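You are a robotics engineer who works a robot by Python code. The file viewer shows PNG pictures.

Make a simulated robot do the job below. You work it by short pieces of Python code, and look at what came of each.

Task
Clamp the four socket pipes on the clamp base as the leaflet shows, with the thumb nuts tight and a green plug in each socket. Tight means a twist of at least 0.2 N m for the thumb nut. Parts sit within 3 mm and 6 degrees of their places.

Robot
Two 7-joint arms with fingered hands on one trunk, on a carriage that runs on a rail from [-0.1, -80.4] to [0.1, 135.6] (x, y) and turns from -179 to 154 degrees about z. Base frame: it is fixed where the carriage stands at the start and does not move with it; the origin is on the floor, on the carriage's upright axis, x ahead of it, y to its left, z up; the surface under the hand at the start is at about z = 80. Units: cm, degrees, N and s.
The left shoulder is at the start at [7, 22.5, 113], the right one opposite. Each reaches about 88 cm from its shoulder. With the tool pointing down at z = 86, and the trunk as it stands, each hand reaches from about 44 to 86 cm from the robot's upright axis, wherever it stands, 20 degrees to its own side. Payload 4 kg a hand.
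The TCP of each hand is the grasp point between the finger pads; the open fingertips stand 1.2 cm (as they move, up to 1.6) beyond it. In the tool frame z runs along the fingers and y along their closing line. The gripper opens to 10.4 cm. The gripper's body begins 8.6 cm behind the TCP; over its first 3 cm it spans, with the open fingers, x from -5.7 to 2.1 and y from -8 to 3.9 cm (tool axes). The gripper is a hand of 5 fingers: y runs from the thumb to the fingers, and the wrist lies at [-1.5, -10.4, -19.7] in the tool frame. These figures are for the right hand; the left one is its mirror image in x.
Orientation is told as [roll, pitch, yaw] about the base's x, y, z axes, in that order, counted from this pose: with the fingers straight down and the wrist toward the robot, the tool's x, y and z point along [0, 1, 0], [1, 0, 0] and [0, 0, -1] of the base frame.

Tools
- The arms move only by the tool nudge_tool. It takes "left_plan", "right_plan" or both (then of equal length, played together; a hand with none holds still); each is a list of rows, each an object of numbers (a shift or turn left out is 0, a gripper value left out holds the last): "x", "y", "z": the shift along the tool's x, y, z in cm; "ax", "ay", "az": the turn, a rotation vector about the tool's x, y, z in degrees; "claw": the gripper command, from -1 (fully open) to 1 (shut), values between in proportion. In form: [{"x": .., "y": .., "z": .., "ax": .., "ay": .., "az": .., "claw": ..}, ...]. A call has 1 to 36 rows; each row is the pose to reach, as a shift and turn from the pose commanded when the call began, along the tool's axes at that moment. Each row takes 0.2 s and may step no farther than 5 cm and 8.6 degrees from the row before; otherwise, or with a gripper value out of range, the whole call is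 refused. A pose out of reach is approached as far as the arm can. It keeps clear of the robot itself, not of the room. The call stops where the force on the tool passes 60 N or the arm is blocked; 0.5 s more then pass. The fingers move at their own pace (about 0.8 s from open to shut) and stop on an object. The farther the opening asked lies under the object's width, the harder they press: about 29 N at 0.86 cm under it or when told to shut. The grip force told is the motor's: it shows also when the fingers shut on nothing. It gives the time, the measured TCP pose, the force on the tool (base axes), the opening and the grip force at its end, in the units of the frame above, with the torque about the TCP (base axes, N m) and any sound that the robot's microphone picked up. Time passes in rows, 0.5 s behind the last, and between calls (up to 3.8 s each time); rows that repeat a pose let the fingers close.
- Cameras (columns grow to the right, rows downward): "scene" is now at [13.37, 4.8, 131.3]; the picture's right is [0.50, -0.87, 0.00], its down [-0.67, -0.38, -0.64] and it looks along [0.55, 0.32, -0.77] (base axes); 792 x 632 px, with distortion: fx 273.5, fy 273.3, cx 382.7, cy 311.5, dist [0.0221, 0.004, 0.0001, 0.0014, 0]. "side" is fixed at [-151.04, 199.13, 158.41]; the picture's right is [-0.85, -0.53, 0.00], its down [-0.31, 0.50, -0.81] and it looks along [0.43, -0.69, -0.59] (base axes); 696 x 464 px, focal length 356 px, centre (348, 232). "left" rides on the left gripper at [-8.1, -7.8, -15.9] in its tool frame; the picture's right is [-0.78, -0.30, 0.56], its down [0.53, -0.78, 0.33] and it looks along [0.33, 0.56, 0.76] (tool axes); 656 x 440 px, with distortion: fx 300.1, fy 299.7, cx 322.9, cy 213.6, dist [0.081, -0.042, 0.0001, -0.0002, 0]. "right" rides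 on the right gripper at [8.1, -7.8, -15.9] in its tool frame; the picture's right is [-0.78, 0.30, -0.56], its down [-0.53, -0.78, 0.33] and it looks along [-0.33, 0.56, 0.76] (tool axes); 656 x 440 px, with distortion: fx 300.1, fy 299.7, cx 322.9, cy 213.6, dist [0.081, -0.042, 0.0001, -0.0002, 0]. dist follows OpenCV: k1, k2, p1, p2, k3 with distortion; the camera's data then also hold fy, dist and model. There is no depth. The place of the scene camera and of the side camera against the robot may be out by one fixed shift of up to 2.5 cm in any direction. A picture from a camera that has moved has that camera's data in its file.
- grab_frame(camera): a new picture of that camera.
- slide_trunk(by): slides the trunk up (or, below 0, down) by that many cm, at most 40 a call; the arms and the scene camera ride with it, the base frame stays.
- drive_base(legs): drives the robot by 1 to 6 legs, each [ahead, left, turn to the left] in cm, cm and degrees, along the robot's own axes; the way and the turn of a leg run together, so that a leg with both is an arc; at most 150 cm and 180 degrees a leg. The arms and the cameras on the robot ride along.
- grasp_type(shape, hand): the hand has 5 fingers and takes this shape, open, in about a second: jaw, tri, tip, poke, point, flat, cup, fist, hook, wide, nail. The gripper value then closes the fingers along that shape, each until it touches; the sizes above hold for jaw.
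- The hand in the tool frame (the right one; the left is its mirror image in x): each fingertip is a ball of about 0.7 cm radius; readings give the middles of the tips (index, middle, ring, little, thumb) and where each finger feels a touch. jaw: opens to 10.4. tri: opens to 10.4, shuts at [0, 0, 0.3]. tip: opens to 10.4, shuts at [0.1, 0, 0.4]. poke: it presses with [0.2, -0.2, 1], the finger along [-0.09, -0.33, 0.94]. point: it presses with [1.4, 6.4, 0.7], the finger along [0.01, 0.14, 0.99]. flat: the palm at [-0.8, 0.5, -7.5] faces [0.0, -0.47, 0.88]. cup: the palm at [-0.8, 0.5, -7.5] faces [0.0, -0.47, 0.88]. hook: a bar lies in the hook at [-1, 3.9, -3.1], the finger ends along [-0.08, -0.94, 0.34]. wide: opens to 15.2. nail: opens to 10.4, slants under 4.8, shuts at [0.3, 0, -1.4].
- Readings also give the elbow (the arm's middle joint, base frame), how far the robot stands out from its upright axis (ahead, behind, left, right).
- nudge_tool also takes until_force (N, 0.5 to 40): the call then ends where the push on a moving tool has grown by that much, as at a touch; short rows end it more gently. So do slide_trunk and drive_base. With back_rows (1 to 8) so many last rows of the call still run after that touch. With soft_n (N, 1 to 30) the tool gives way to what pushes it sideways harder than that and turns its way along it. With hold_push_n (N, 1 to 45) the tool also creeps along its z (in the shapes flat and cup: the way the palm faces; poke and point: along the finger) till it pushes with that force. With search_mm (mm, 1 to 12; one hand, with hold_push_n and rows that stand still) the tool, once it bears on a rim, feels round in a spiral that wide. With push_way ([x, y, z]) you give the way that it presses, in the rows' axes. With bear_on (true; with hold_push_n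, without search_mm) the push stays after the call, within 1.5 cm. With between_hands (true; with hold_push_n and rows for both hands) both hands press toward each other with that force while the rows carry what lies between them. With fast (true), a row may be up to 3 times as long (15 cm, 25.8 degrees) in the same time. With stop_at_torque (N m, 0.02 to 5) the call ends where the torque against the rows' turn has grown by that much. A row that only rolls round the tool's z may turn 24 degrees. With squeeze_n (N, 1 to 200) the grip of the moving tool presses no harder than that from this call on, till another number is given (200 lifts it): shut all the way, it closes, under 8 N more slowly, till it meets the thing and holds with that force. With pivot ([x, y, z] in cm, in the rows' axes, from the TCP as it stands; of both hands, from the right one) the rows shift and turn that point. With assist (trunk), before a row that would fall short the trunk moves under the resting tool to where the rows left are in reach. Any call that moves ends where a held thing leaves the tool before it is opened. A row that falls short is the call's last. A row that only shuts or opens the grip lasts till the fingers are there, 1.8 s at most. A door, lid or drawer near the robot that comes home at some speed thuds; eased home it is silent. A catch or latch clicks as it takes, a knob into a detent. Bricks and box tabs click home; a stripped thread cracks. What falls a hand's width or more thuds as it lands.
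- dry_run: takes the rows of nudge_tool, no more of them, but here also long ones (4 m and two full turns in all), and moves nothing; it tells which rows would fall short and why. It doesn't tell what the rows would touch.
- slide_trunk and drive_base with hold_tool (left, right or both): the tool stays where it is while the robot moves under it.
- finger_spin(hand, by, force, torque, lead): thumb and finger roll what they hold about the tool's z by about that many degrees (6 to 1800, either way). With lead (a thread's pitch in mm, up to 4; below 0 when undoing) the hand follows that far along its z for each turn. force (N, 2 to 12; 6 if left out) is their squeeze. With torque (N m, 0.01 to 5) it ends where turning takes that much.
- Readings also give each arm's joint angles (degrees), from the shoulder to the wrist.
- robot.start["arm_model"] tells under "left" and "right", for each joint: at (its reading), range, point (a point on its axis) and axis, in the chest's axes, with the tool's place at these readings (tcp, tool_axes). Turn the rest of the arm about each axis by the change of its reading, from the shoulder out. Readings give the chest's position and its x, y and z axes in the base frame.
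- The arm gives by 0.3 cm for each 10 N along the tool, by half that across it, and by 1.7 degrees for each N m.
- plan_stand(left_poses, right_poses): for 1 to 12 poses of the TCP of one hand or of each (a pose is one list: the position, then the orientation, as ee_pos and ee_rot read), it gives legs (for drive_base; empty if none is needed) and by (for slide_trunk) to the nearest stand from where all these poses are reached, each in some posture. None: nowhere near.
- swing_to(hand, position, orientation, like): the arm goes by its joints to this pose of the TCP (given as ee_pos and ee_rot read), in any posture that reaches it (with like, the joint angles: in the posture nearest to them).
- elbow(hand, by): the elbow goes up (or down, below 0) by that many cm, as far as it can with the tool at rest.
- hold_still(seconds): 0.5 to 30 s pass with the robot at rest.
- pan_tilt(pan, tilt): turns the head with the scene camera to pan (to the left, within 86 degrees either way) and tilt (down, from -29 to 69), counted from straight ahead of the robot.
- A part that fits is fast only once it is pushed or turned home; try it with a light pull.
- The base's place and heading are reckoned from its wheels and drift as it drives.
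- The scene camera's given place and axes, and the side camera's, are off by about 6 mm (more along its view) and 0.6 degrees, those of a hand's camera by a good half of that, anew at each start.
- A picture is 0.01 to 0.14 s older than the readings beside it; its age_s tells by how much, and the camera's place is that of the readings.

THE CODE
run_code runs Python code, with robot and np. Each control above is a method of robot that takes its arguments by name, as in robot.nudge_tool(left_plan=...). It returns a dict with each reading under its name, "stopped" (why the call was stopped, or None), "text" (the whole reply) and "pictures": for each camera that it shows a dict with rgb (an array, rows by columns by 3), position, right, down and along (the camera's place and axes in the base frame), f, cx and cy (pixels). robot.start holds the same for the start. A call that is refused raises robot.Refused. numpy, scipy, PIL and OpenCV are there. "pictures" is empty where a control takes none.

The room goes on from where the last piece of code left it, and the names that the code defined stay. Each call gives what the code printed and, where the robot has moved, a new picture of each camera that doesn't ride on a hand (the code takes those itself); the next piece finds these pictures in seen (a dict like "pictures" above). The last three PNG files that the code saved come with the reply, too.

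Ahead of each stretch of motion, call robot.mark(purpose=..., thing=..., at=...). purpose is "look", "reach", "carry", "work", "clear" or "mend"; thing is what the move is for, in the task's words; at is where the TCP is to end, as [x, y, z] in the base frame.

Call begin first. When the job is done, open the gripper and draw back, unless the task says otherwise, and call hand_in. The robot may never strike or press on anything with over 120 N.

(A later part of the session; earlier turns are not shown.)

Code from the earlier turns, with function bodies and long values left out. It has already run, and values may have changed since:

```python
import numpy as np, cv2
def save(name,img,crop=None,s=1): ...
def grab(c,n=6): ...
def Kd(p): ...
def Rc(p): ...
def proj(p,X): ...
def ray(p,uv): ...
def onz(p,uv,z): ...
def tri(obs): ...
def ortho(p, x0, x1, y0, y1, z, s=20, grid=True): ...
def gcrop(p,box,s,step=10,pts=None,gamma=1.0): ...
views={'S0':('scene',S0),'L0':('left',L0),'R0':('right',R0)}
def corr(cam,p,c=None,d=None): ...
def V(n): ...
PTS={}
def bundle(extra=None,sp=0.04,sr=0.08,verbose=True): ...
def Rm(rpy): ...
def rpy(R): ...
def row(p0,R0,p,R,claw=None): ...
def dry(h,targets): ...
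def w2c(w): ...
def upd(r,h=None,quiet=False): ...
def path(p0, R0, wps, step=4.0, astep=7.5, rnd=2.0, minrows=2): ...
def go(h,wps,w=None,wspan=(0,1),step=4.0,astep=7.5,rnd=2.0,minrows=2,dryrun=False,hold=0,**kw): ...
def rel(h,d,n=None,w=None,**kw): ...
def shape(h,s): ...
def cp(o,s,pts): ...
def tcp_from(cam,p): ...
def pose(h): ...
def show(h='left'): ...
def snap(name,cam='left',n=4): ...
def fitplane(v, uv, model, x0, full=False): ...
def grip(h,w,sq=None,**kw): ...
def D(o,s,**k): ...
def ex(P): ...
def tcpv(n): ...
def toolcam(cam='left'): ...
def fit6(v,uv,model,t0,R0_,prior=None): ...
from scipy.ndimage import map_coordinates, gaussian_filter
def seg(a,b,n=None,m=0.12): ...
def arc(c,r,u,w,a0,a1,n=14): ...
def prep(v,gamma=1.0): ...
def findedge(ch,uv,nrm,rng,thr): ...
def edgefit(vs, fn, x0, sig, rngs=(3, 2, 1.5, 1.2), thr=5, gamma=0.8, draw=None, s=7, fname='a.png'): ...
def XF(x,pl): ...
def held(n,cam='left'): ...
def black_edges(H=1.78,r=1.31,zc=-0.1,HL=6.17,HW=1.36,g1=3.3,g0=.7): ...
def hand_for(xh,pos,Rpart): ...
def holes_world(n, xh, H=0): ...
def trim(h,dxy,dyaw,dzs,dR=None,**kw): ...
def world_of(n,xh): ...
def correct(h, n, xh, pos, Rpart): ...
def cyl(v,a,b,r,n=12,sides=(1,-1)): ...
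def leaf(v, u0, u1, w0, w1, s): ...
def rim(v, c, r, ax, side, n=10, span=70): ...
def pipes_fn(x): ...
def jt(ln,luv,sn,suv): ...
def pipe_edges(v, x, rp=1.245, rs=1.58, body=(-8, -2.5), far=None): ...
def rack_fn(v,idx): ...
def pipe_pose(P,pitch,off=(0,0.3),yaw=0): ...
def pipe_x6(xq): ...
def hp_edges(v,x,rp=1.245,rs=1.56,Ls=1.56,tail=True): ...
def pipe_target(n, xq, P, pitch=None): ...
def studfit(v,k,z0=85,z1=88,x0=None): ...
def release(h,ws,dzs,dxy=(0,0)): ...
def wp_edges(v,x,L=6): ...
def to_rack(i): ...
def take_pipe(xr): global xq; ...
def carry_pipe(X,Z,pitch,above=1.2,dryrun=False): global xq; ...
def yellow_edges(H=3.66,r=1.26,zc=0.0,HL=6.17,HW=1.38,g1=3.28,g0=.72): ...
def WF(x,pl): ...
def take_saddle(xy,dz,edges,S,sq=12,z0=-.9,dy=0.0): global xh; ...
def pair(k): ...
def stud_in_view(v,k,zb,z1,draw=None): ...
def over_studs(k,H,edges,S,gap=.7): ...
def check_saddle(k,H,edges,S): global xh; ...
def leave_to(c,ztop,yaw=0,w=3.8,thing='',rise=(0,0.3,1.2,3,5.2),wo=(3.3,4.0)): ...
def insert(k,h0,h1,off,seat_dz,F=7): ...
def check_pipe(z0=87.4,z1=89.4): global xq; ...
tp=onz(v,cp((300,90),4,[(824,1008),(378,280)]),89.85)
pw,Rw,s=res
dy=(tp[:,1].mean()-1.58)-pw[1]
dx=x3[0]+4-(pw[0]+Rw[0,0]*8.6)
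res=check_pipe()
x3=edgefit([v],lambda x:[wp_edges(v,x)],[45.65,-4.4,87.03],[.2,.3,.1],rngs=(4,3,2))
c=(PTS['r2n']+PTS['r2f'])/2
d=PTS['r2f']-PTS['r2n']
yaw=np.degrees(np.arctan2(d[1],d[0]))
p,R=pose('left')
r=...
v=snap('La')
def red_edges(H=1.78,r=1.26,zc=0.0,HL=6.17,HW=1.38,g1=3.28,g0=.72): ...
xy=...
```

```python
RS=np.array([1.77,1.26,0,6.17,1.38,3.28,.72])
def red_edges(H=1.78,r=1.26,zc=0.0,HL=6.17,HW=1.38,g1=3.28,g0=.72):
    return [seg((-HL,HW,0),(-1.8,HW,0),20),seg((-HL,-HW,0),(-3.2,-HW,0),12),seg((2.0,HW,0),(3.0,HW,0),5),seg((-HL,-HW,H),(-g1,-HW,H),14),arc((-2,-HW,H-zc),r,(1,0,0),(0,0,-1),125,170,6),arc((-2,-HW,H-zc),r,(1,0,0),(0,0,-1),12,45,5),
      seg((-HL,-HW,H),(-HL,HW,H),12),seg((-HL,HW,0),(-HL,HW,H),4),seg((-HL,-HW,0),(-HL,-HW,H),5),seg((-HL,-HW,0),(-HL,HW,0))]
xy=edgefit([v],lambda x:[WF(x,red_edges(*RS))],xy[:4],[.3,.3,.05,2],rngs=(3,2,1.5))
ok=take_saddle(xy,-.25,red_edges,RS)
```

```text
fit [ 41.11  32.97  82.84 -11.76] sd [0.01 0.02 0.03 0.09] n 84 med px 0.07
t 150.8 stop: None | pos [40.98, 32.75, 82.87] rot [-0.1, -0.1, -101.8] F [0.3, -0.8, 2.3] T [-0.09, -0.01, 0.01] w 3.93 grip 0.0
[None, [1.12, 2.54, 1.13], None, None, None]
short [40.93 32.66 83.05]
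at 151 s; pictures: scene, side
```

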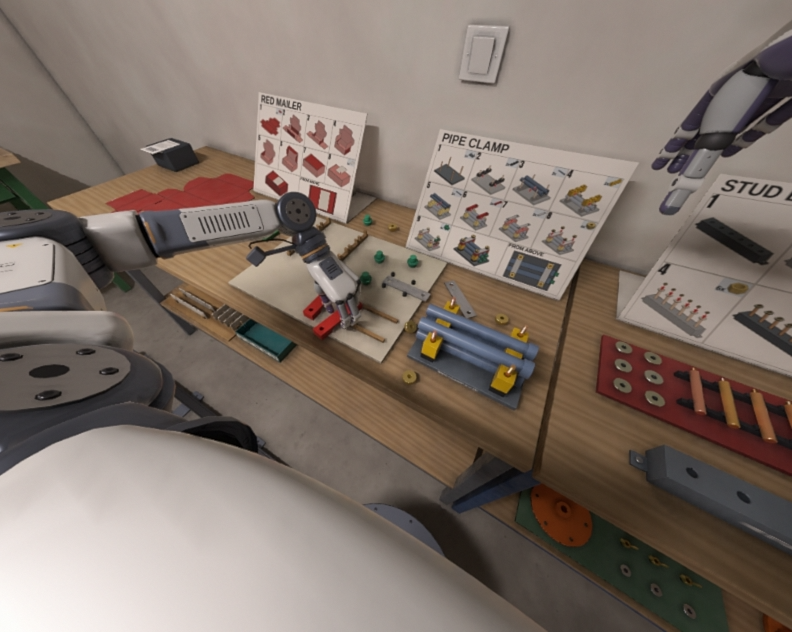

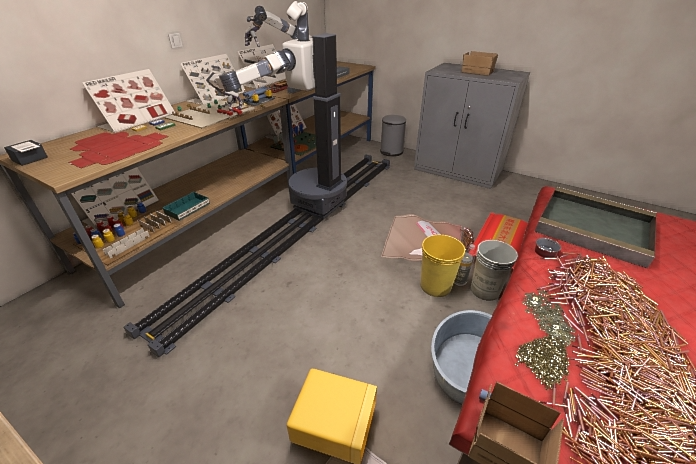

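```python
p,R=pose('left')
rows=[row(p,R,p+d,R,w2c(w)) for d,w in [([.08,.2,.08],3.4),([.12,.28,0],3.1),([.12,.28,-.15],3.1),([.12,.28,-.25],3.1)]]
r=upd(robot.nudge_tool(left_plan=rows,until_force=5),'left'); print(r.get('left_touch'))
r=grip('left',0,12); p,R=pose('left')
v=snap('Lg')
xh=edgefit([held('Lg')],lambda x:[XF(x,red_edges(*RS))],[0,-.1,p[2]-xy[2],0,0,0],[.5,.5,.3,3,3,3],rngs=(6,4,3,2,1.5),draw=True,s=5)
```

```text
t 152.5 stop: stopped in row 4 (left hand): the force on the tool changed by as much as was asked; the commanded pose now lies on the row's line, as far along as the tool got | pos [41.15, 32.92, 82.72] rot [-0.2, 0.0, -101.8] F [-0.7, 0.5, 0.5] T [0.0, -0.02, -0.01] w 2.83 grip 3.2
[[-0.92, 1.67, 0.44], [0.87, 1.46, 0.41], None, None, [-0.08, -1.33, 0.26]]
t 153.4 stop: None | pos [41.16, 32.91, 82.7] rot [-0.2, 0.0, -101.8] F [0.1, -0.1, 0.1] T [0.02, 0.01, -0.01] w 2.67 grip 12.2
[[-0.8, 2.08, 0.47], [0.76, 2.03, 0.37], [2.45, -0.45, -6.49], [3.68, -0.56, -6.97], [-0.15, -1.82, 0.13]] [[-0.81, 1.65, 0.38], [0.83, 1.44, 0.3], None, None, [-0.1, -1.25, 0.16]]
fit [-0.4  -1.61 -2.92 -6.73  3.77 -3.43] sd [0.01 0.03 0.05 0.63 0.32 0.2 ] n 67 med px 0.16
at 153 s; pictures: scene, side, a.png
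```

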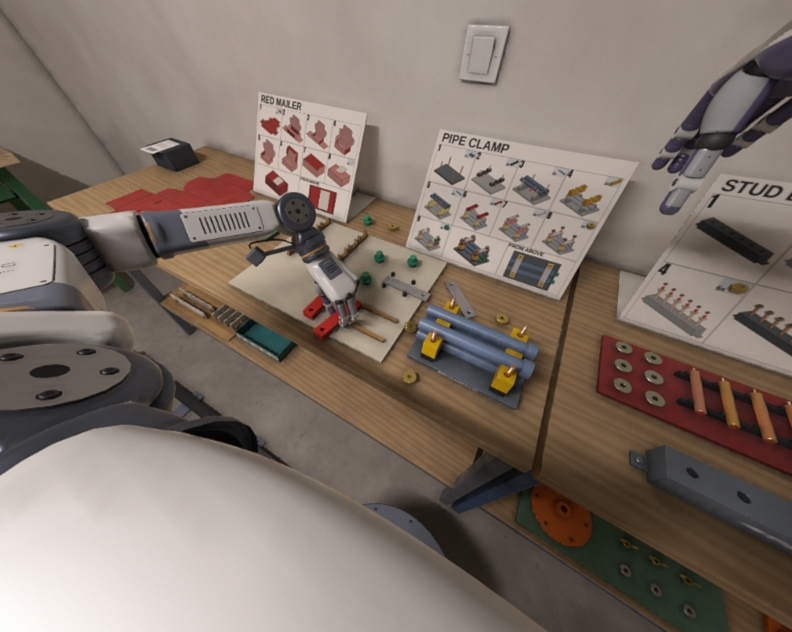

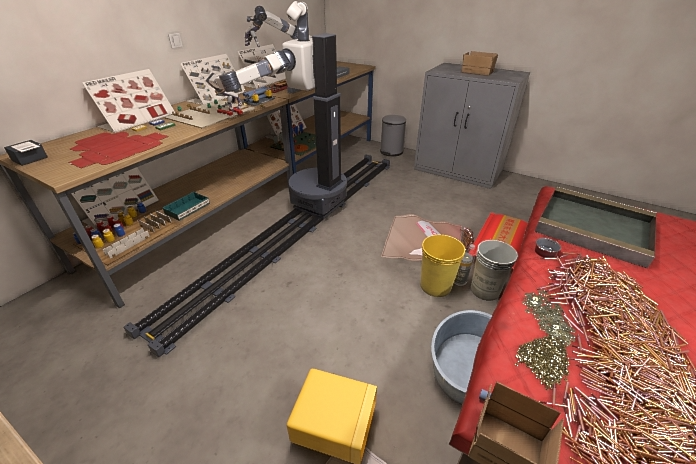

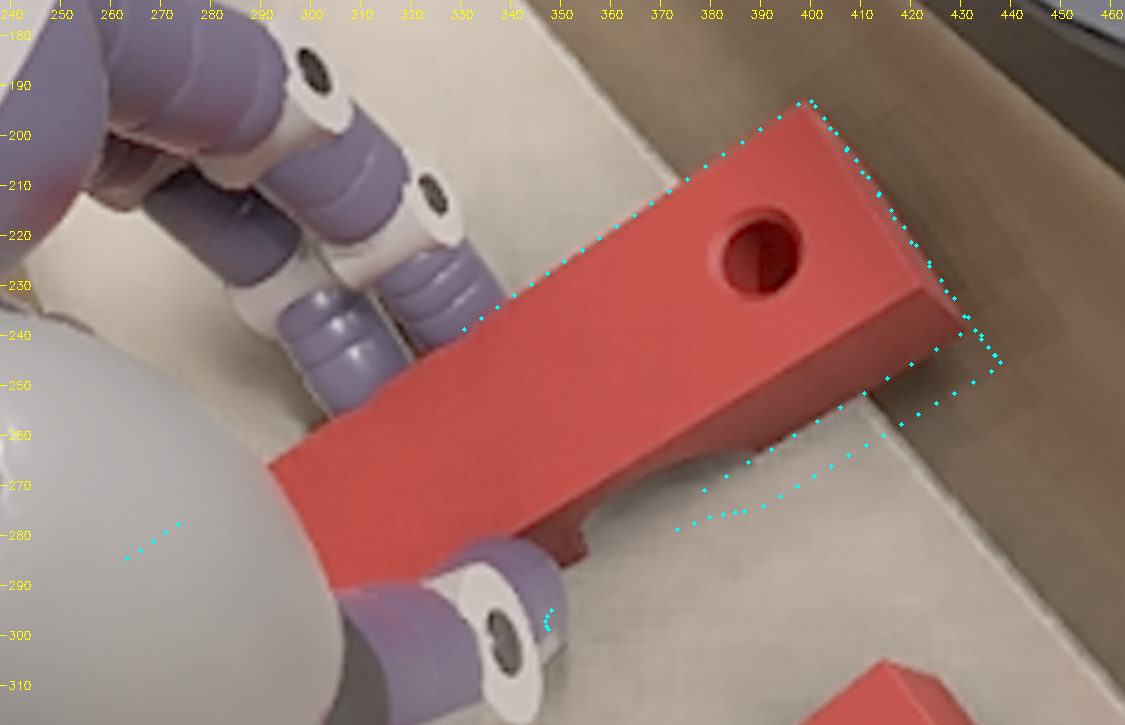

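```python
def red_edges(H=1.78,r=1.26,zc=0.0,HL=6.17,HW=1.38,g1=3.28,g0=.72):
    return [seg((-HL,HW,0),(-1.6,HW,0),20),seg((-HL,-HW,0),(-3.2,-HW,0),12),seg((.9,HW,0),(1.7,HW,0),5),seg((-HL,-HW,H),(-g1,-HW,H),14),arc((-2,-HW,H-zc),r,(1,0,0),(0,0,-1),125,170,6),arc((-2,-HW,H-zc),r,(1,0,0),(0,0,-1),15,50,5),
      seg((-HL,-HW,H),(-HL,HW,H),12),seg((-HL,HW,0),(-HL,HW,H),4),seg((-HL,-HW,0),(-HL,-HW,H),5),seg((-HL,-HW,0),(-HL,HW,0))]
x0,e=fit6(toolcam(),cp((238,173),5,[(803,100),(921,284),(968,326),(757,452),(589,553),(757,251)]),[(-6.17,1.38,0),(-6.17,-1.38,0),(-6.17,-1.38,1.77),(-3.28,-1.38,1.77),(-.72,-1.38,1.77),(-4.8,0,0)],[0,.1,-.1],np.eye(3),[.5,.5,.2,3,3,3]); print(x0,e)
xh=edgefit([held('Lg')],lambda x:[XF(x,red_edges(*RS))],x0,[.3,.3,.2,3,3,3],rngs=(2,1.5,1.2),draw=True,s=5)
```

```text
[ 0.03  0.2  -0.14  0.02  0.73 -1.82] [-0.1 -0.2  0.1 -0.2 -0.1  0.5  0.1  0.   0.1 -0.2 -0.1  0.2]
fit [-0.03  0.11 -0.23  0.35  1.43 -2.45] sd [0.02 0.03 0.05 0.23 0.49 0.29] n 85 med px 0.06
at 153 s; pictures: a.png
```

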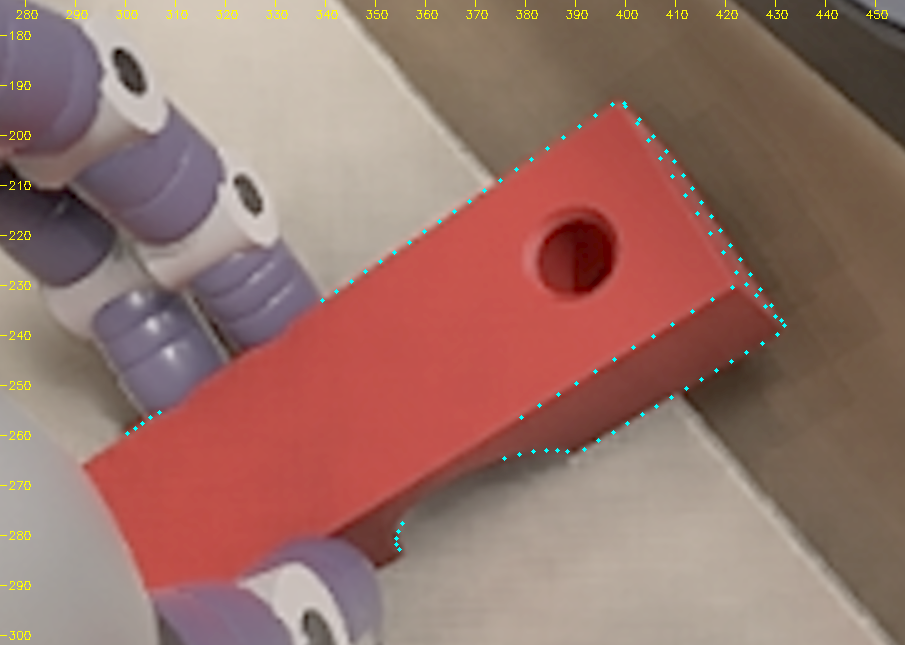

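```python
THING='red saddle'; SEAT=89.6; ZB=87.02
xh=(xh+x0)/2
h0,h1=over_studs('R',RS[0],red_edges,RS)
t=held('Lp'); _=edgefit([t],lambda x:[XF(x,red_edges(*RS))],xh,[.3,.3,.2,3,3,3],rngs=(2,1.5),draw=True,s=5,fname='c.png')
```

```text
t 157.2 stop: None | pos [47.73, -2.48, 92.22] rot [-0.8, 0.0, -92.3] F [-0.5, 1.0, -0.1] T [0.0, 0.0, 0.0] w 2.54 grip 11.4
fit [-0.06  0.03 -0.27 -0.34  1.86 -4.74] sd [0.02 0.03 0.05 0.33 0.52 0.32] n 91 med px 0.14
top [42.84 -2.71 92.49 52.41 -2.28 92.64] bottom [42.87 -2.72 90.72 52.44 -2.29 90.87] studs (42.92, -2.68) (52.53, -2.67)
fit [-0.09  0.01 -0.32 -0.35  2.4  -5.07] sd [0.02 0.03 0.05 0.34 0.49 0.3 ] n 92 med px 0.16
at 157 s; pictures: scene, side, a.png, b.png, c.png
```

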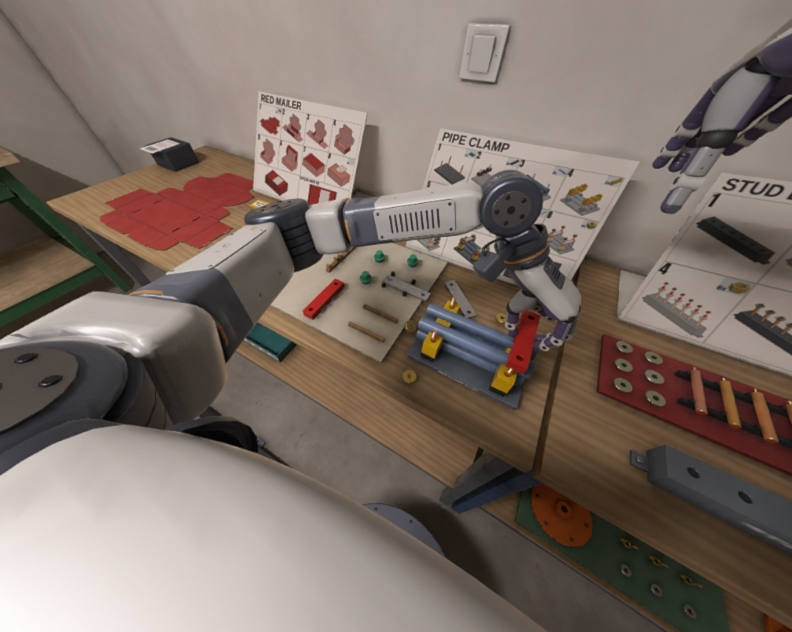

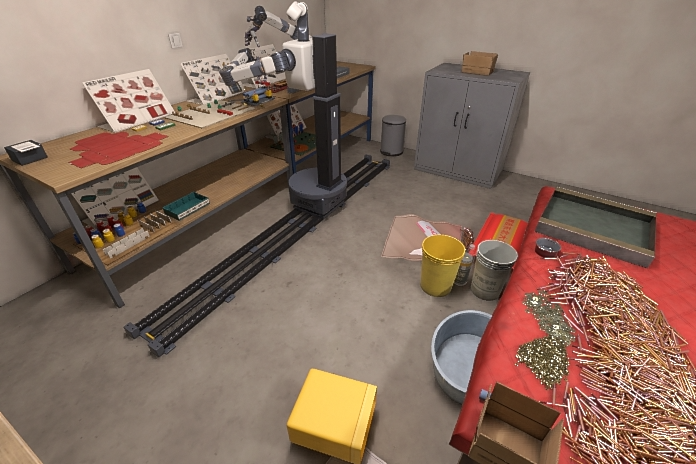

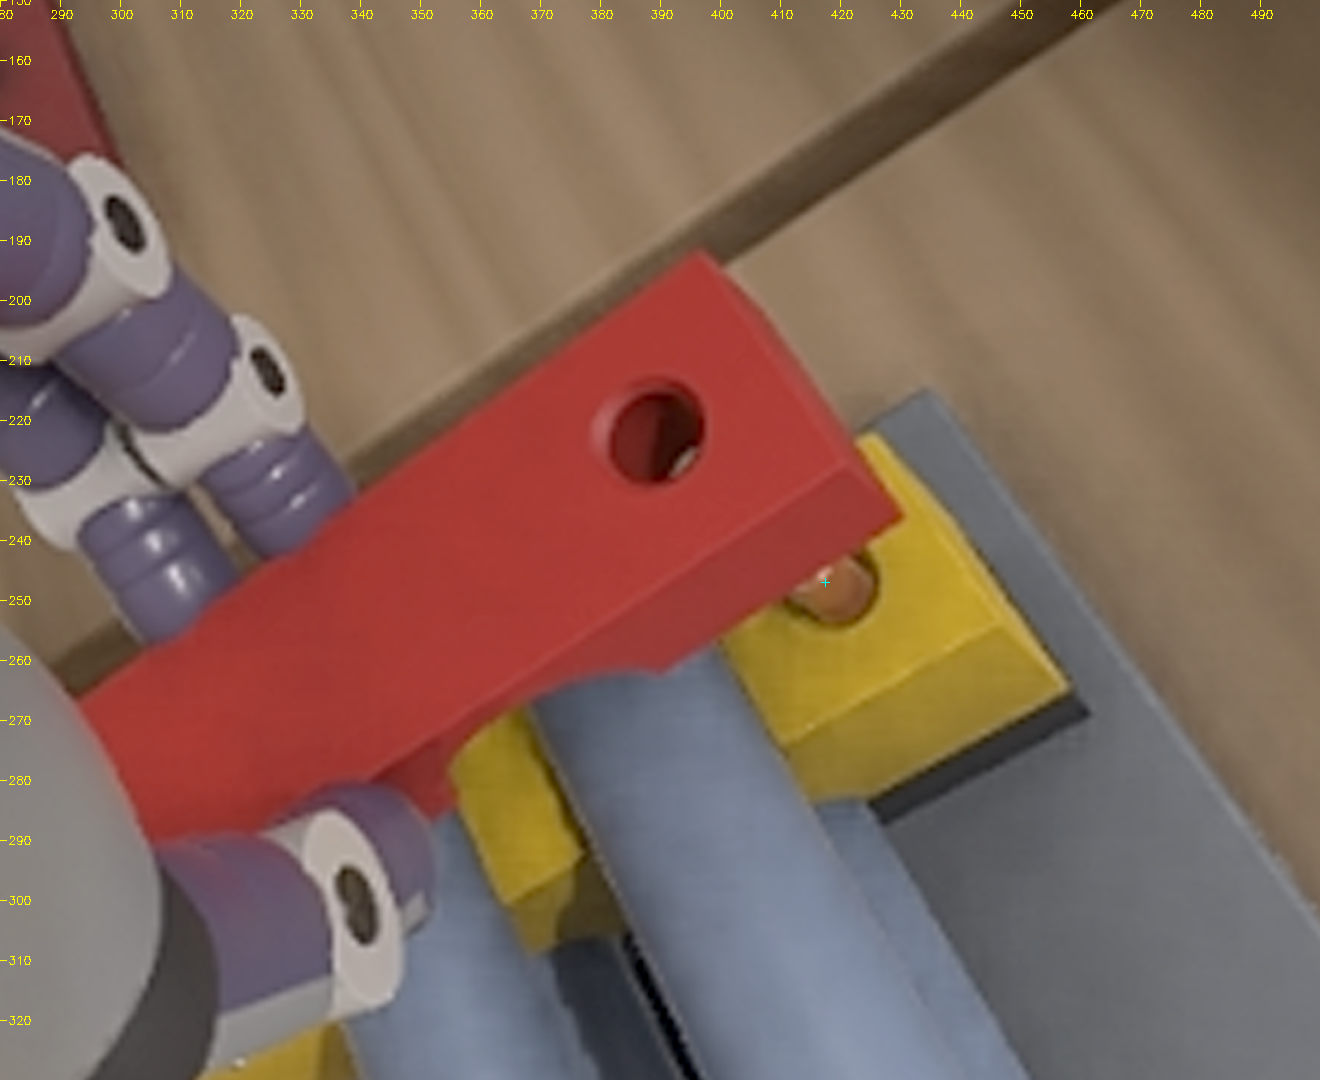

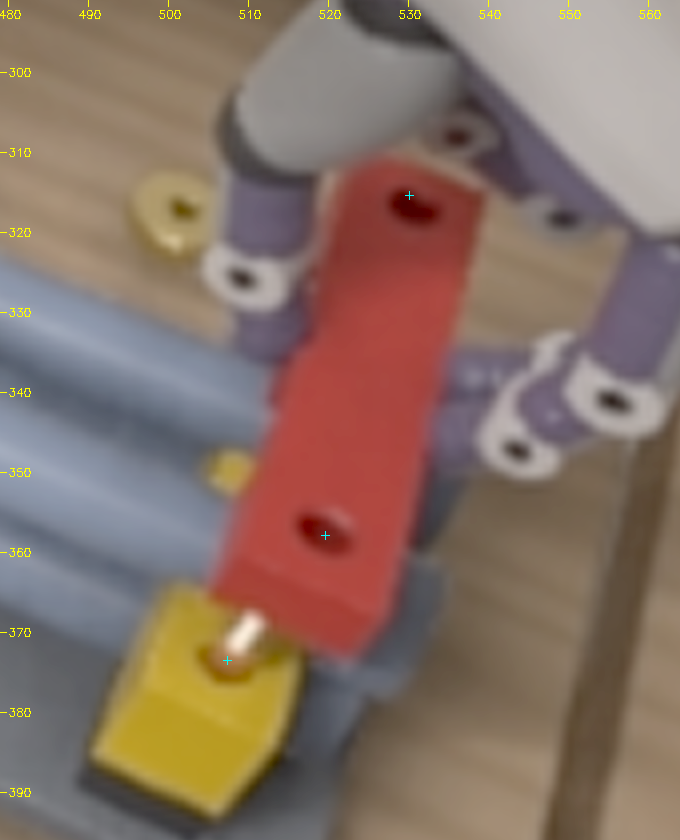

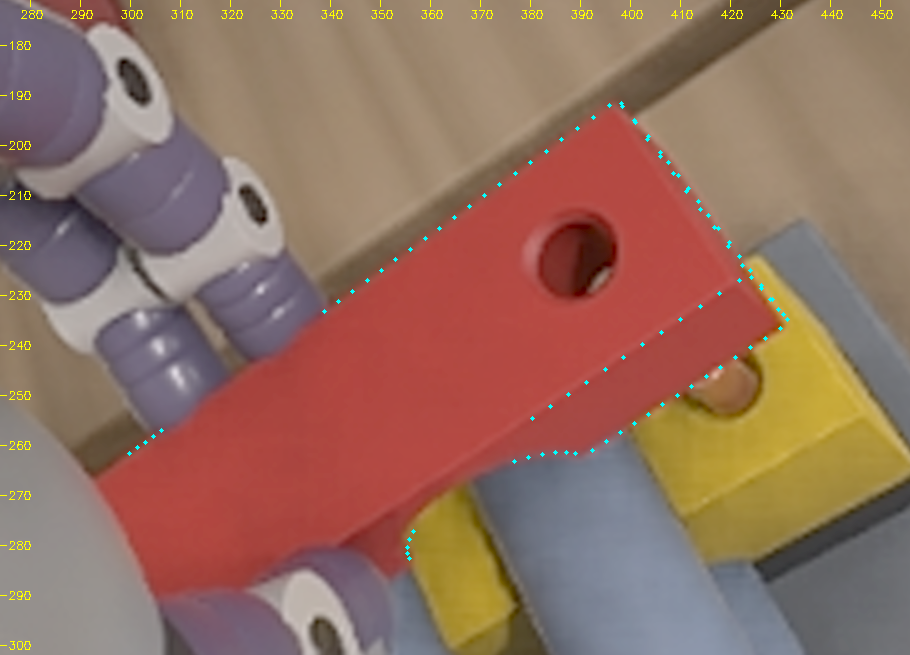

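```python
def red_edges(H=1.78,r=1.26,zc=0.0,HL=6.17,HW=1.38,g1=3.28,g0=.72):
    return [seg((-HL,HW,0),(-1.6,HW,0),20),seg((-HL,-HW,0),(-3.2,-HW,0),12),seg((.9,HW,0),(1.7,HW,0),5),seg((-HL,-HW,H),(-g1,-HW,H),14),arc((-2,-HW,H-zc),r,(1,0,0),(0,0,-1),125,170,6),arc((-2,-HW,H-zc),r,(1,0,0),(0,0,-1),15,50,5),
      seg((-HL,-HW,H),(-HL,HW,H),12),seg((-HL,HW,0),(-HL,HW,H),4),seg((-HL,-HW,0),(-HL,-HW,H),5),arc((-4.79,0,0),.6,(1,0,0),(0,1,0),150,270,8)]
x0,e=fit6(toolcam(),cp((280,150),6,[(701,249),(853,461),(902,517),(662,672),(766,311),(648,432)]),[(-6.17,1.38,0),(-6.17,-1.38,0),(-6.17,-1.38,1.77),(-3.28,-1.38,1.77),(-6.17,1.38,1.77),(-4.8,0,0)],[0,.1,-.15],np.eye(3),[.5,.5,.2,3,3,3]); print(x0,e)
print(holes_world('Lp',x0).ravel(),holes_world('Lp',x0,1.77).ravel())
xh=edgefit([held('Lp')],lambda x:[XF(x,red_edges(*RS))],x0,[.3,.3,.2,3,3,3],rngs=(2,1.5,1.2),draw=True,s=6)
h0=holes_world('Lp',xh); h1=holes_world('Lp',xh,1.77); print(h0.ravel(),h1.ravel())
s=V('Sp')
for uv,z in zip([(519.6,357.6),(530.8,316.6)],h0[:,2]): print(onz(s,[uv],z))
print(onz(s,[(507.5,373.4)],87.02),onz(V('Lp'),cp((280,150),6,[(833,582)]),87.02))
```

```text
[ 0.01  0.18 -0.08  0.07 -0.15 -3.28] [ 0.1 -0.3 -0.6  0.2  0.9 -0.1 -0.2  0.  -0.3  0.1  0.6 -0. ]
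[42.91 -2.73 92.46 52.48 -2.55 92.27] [42.87 -2.73 90.69 52.45 -2.55 90.5 ]
fit [ 0.05  0.19 -0.   -0.32 -1.57 -2.77] sd [0.01 0.02 0.04 0.31 0.36 0.23] n 89 med px 0.08
[42.95 -2.7  92.5  52.52 -2.6  92.08] [42.87 -2.71 90.74 52.44 -2.61 90.31]
[[42.87 -2.7  92.5 ]]
[[52.75 -2.55 92.08]]
[[42.96 -2.69 87.02]] [[42.84 -2.63 87.02]]
at 157 s; pictures: a.png
```

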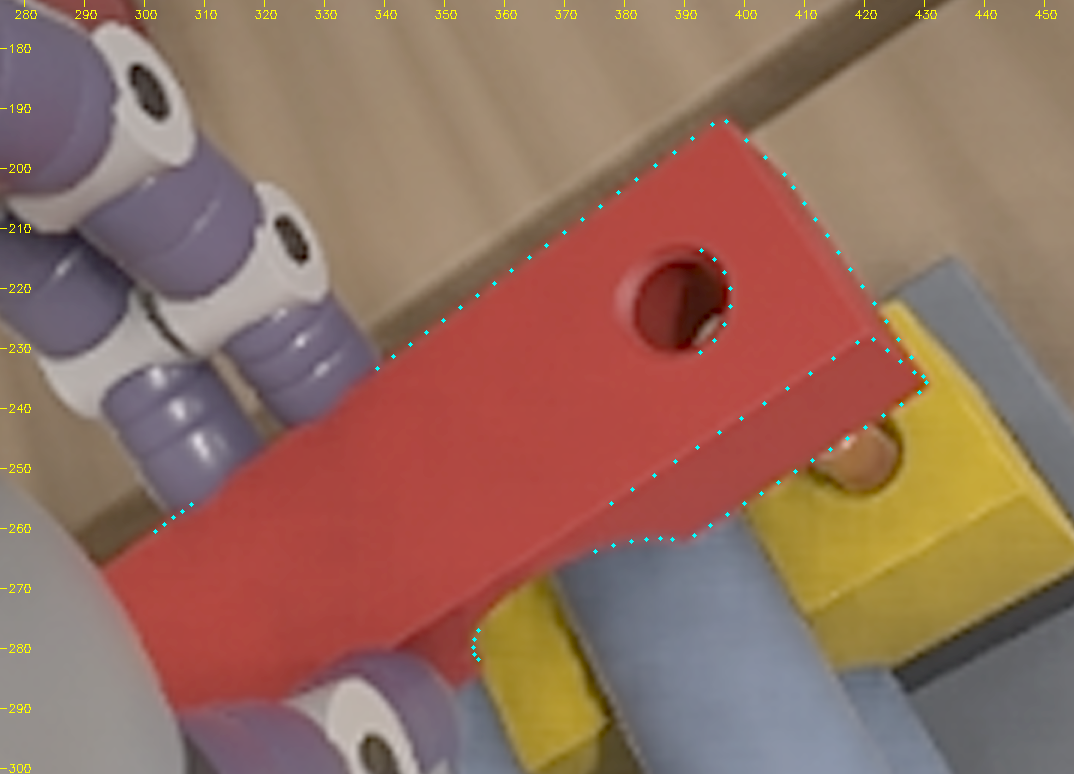

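```python
h0=holes_world('Lp',x0); h1=holes_world('Lp',x0,1.77)
r=insert('R',h0,h1,(-0.03,0.02),87.85-h1[:,2].mean(),F=6)
```

```text
off [-0.03  0.02] dxy [ 0.02 -0.02] dyaw -1.0231167360945217 gap 0.6532652340568177
t 159.1 stop: None | pos [47.81, -2.48, 89.28] rot [-1.0, 0.0, -92.9] F [-0.8, -0.2, 0.7] T [0.0, 0.04, 0.01] w 2.62 grip 12.3
[[-0.84, 1.68, 0.31], [0.89, 1.59, 0.52], None, None, [-0.07, -1.16, 0.19]]
at 159 s; pictures: scene, side, a.png, b.png
```

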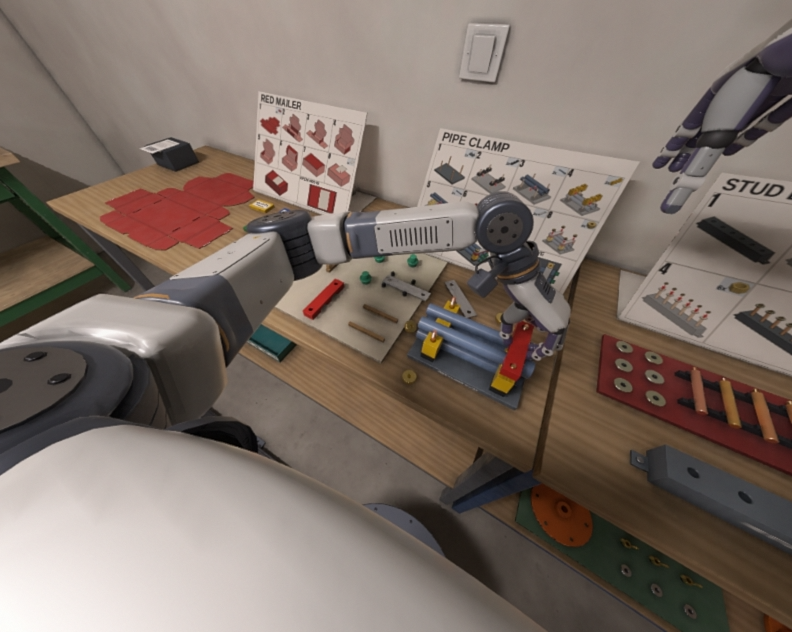

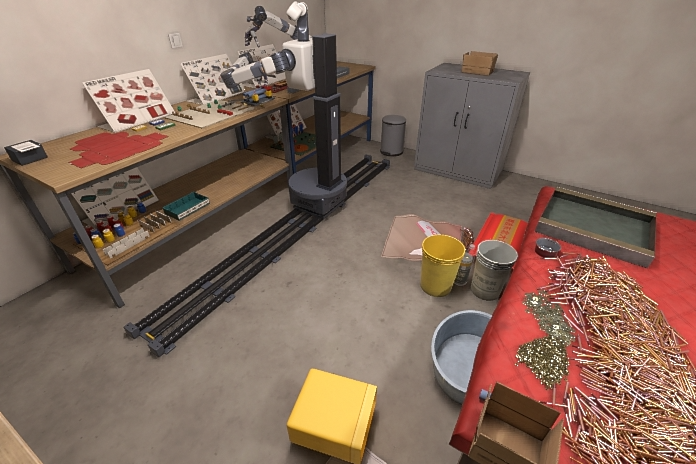

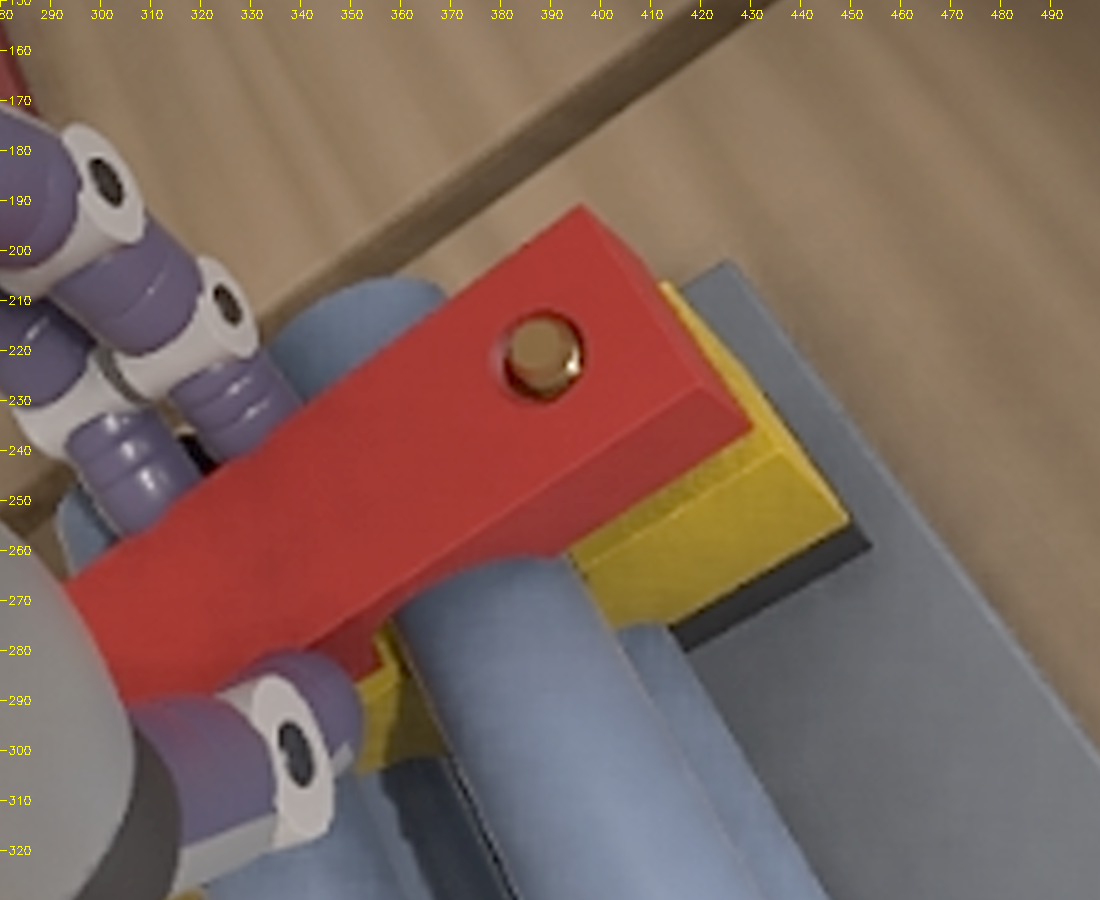

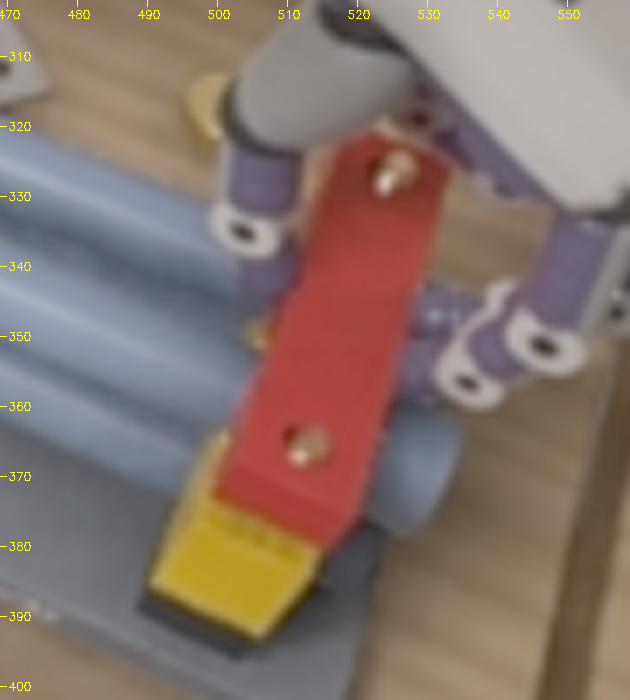

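```python
c=(PTS['r1n']+PTS['r1f'])/2
v=leave_to(c,82.85,w=4.0,thing='red saddle',rise=(0.2,0.5,1.3,3),wo=(3.3,4.0))
xy=edgefit([v],lambda x:[WF(x,red_edges(*RS))],[c[0],c[1],82.85,0],[.3,.3,.05,2],rngs=(4,3,2,1.5),draw=True,fname='b.png',s=4)
```

```text
t 160.3 stop: None | pos [47.84, -2.36, 92.33] rot [-0.9, 0.0, -93.0] F [0.0, -0.3, 0.1] T [0.02, 0.0, -0.02] w 4.1 grip 0.0
t 163.5 stop: None | pos [44.4, 39.29, 85.2] rot [-0.4, -0.3, -90.1] F [1.1, 0.5, 0.5] T [-0.01, 0.02, -0.01] w 4.07 grip 0.2
fit [44.23 39.34 82.94 -0.04] sd [0.01 0.02 0.04 0.1 ] n 89 med px 0.08
at 164 s; pictures: scene, side, c.png, b.png
```

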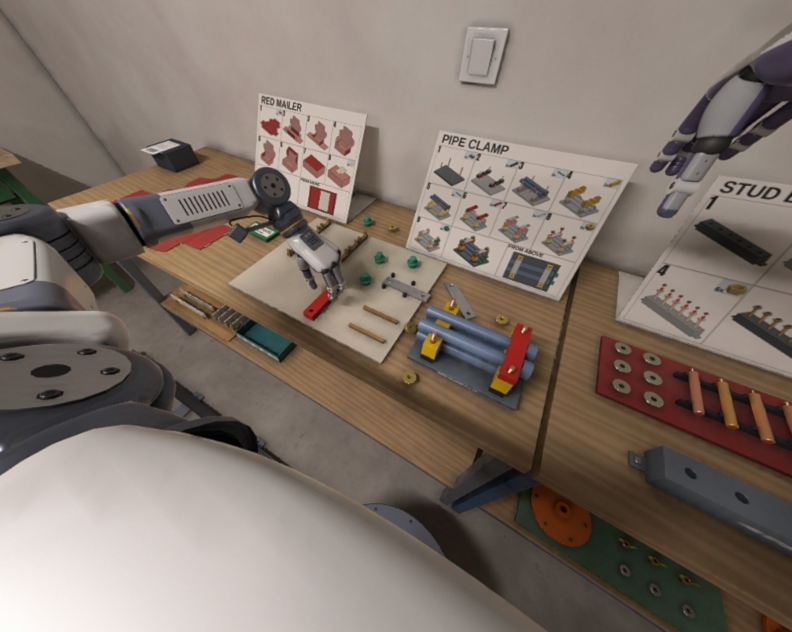

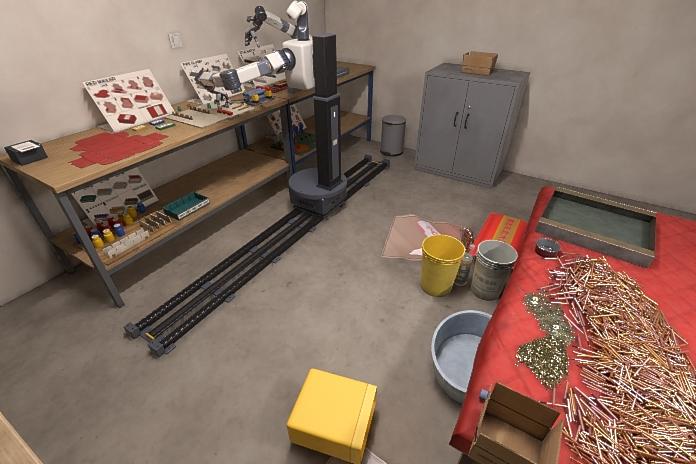

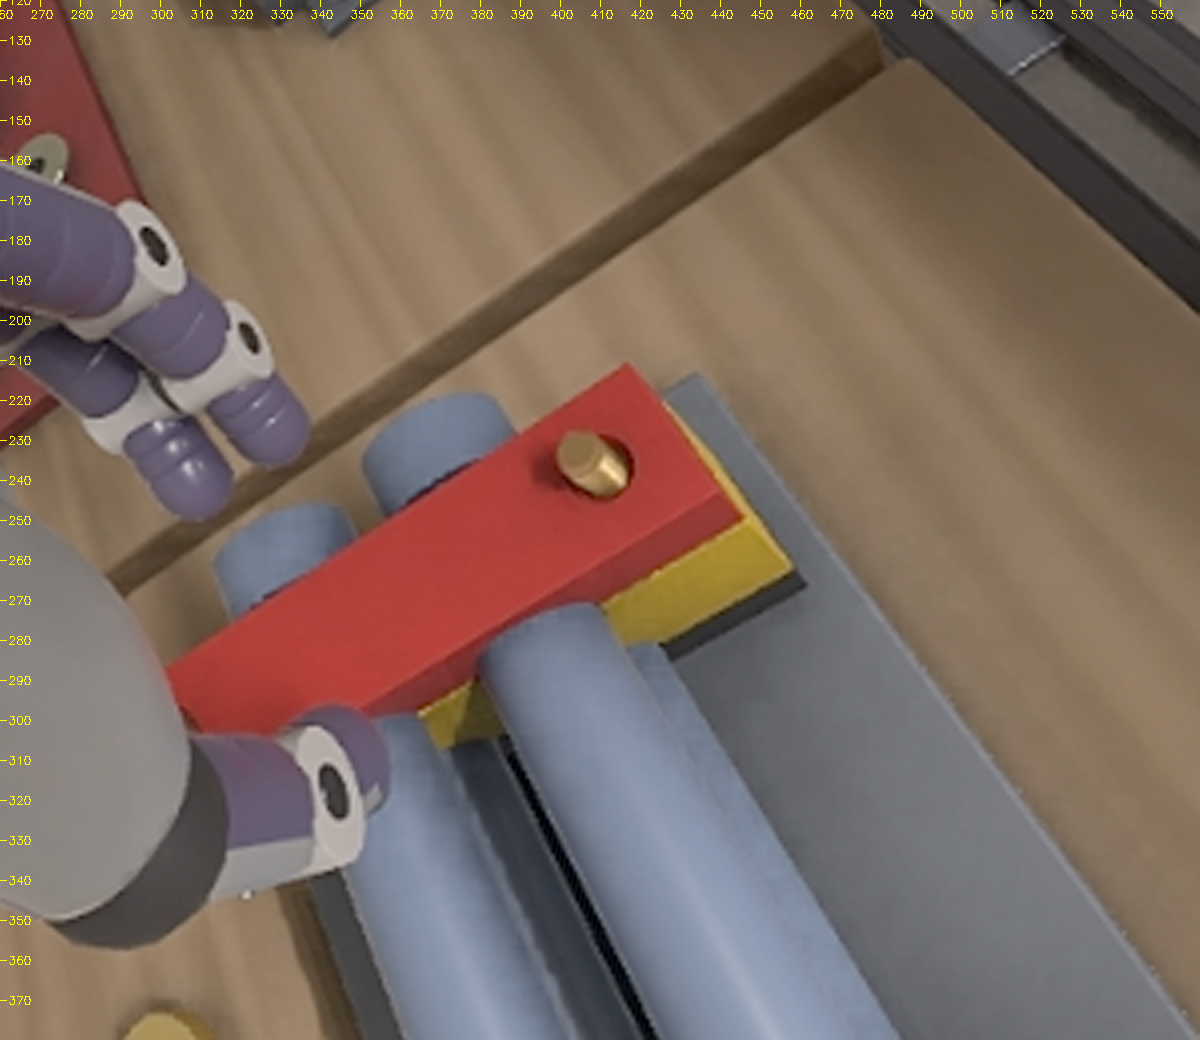

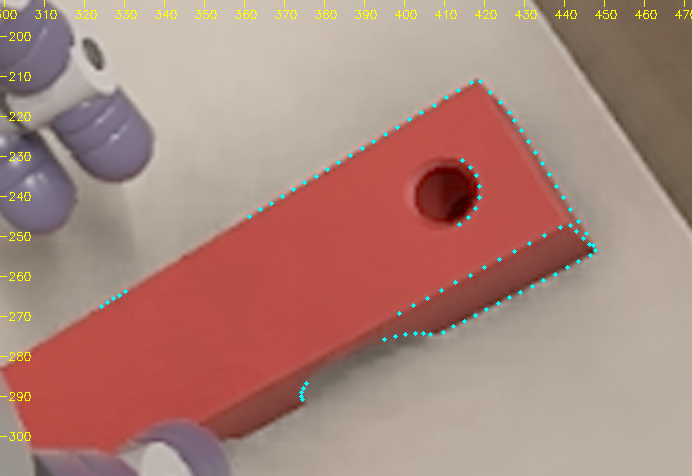

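```python
views['L32']=views['Lrel']
def multifit(vs,fn,x0,sig,grid,**kw):
    # pick the start whose model edges lie on the strongest gradients
    best=None; chs=[prep(v,.8) for v in vs]
    G=[np.sqrt(sum(np.gradient(c)[0]**2+np.gradient(c)[1]**2 for c in ch)) for ch in chs]; G=[np.minimum(g,12) for g in G]
    import itertools
    for d in itertools.product(*[g[1] for g in grid]):
        x=np.array(x0,float)
        for (i,_),dd in zip(grid,d): x[i]+=dd
        sc=0
        for v,g,pl in zip(vs,G,fn(x)):
            U=proj(v,np.vstack(pl)); sc+=map_coordinates(g,[U[:,1],U[:,0]],order=1,mode='nearest').sum()
        if best is None or sc>best[0]: best=(sc,x)
    return edgefit(vs,fn,best[1],sig,rngs=(2,1.5,1.2),**kw)
GR=[(0,np.arange(-.3,.31,.075)),(1,np.arange(-.4,.41,.066)),(5,np.arange(-4,4.1,1.3))]
R=Rm([0,0,-90+xy[3]]); c=np.array([xy[0],xy[1],82.88])
r=go('left',[(c+[0,0,1.7],R),(c+[0,0,-.28],R)],step=0.8,rnd=0.3,until_force=6); print(r.get('left_touch'))
r=grip('left',0,12); p,R=pose('left'); v=snap('Lg')
xh=multifit([held('Lg')],lambda x:[XF(x,red_edges(*RS))],[0,-.05,p[2]-82.88,0,0,0],[.3,.3,.15,2,2,3],GR,draw=True,s=5)
```

```text
t 165.2 stop: None | pos [43.86, 39.33, 82.51] rot [0.2, 0.0, -90.1] F [-0.4, 0.6, 0.7] T [0.01, 0.01, 0.02] w 4.07 grip 0.1
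None
t 166.5 stop: None | pos [43.88, 39.31, 82.54] rot [0.2, 0.0, -90.1] F [0.4, -0.1, -0.1] T [-0.02, -0.01, 0.0] w 2.46 grip 12.3
[[-0.9, 1.78, 0.42], [0.99, 1.76, 0.42], [2.48, -0.68, -5.68], [3.69, -0.84, -6.31], [0.04, -2.05, 0.33]] [[-0.91, 1.27, 0.34], [0.93, 1.24, 0.32], None, None, [0.0, -1.58, 0.3]]
fit [ 0.3  -0.13 -0.21 -0.07 -0.91  0.52] sd [0.01 0.02 0.04 0.22 0.28 0.16] n 91 med px 0.07
at 167 s; pictures: scene, side, a.png
```

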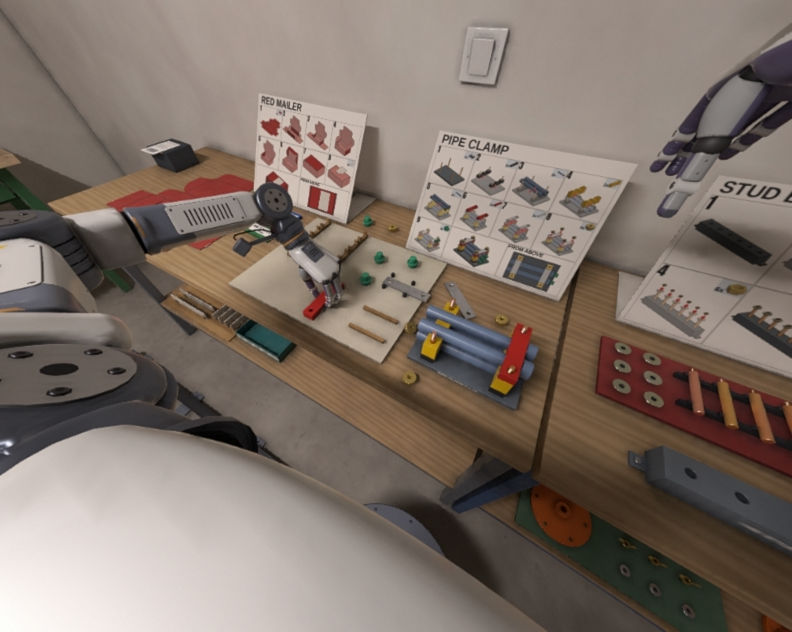

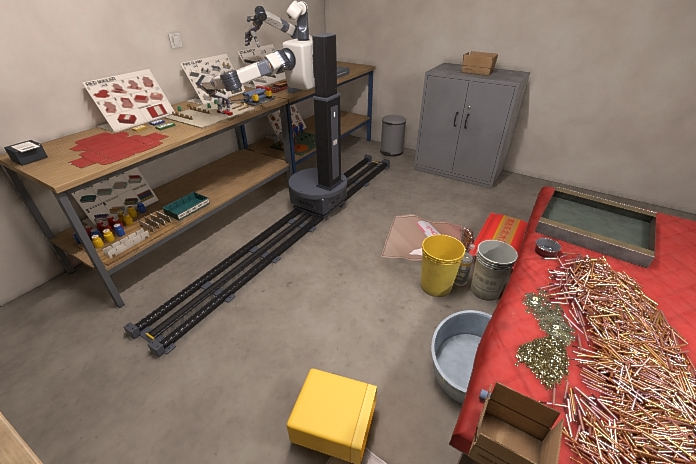

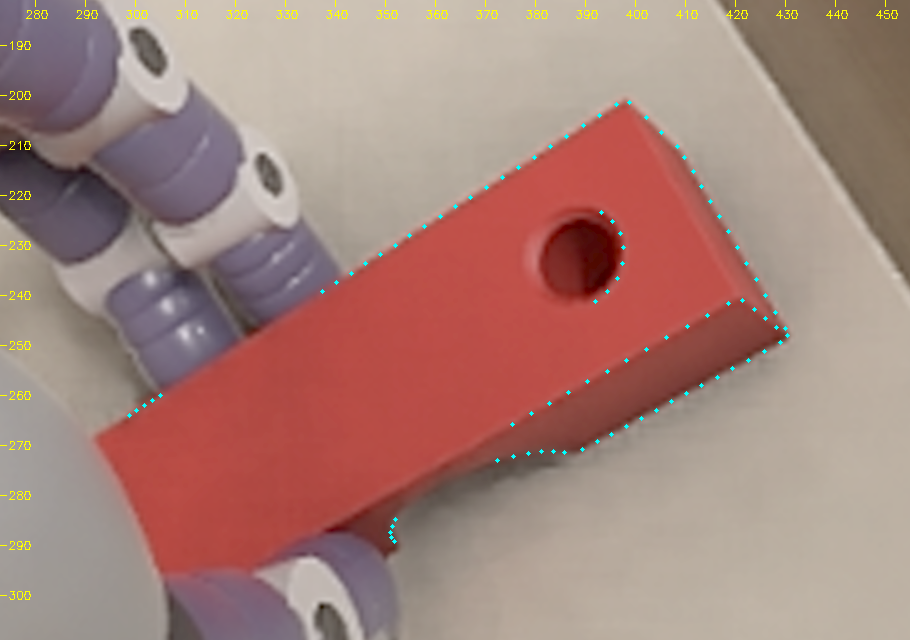

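```python
h0,h1=over_studs('L',RS[0],red_edges,RS)
xh=multifit([held('Lp')],lambda x:[XF(x,red_edges(*RS))],[.3,-.1,-.25,0,0,.5],[.3,.3,.15,2,2,3],GR,draw=True,s=5,fname='c.png')
h0=holes_world('Lp',xh); h1=holes_world('Lp',xh,1.77); print(h0.ravel(),h1.ravel())
```

```text
t 169.6 stop: None | pos [47.39, 11.01, 92.06] rot [0.7, 0.0, -89.1] F [0.6, 0.1, -1.0] T [0.03, 0.01, 0.02] w 2.29 grip 12.1
fit [ 0.32 -0.09 -0.19 -0.14 -1.47 -0.43] sd [0.01 0.02 0.03 0.28 0.3  0.18] n 90 med px 0.07
top [42.93 11.01 92.28 52.5  11.22 92.14] bottom [42.9  11.01 90.51 52.48 11.22 90.37] studs (42.98, 11.26) (52.59, 11.28)
fit [ 0.32 -0.09 -0.19 -0.14 -1.43 -0.45] sd [0.01 0.02 0.03 0.27 0.3  0.17] n 90 med px 0.07
[42.92 11.01 92.28 52.5  11.22 92.15] [42.9  11.01 90.51 52.48 11.22 90.38]
at 170 s; pictures: scene, side, a.png, b.png, c.png
```

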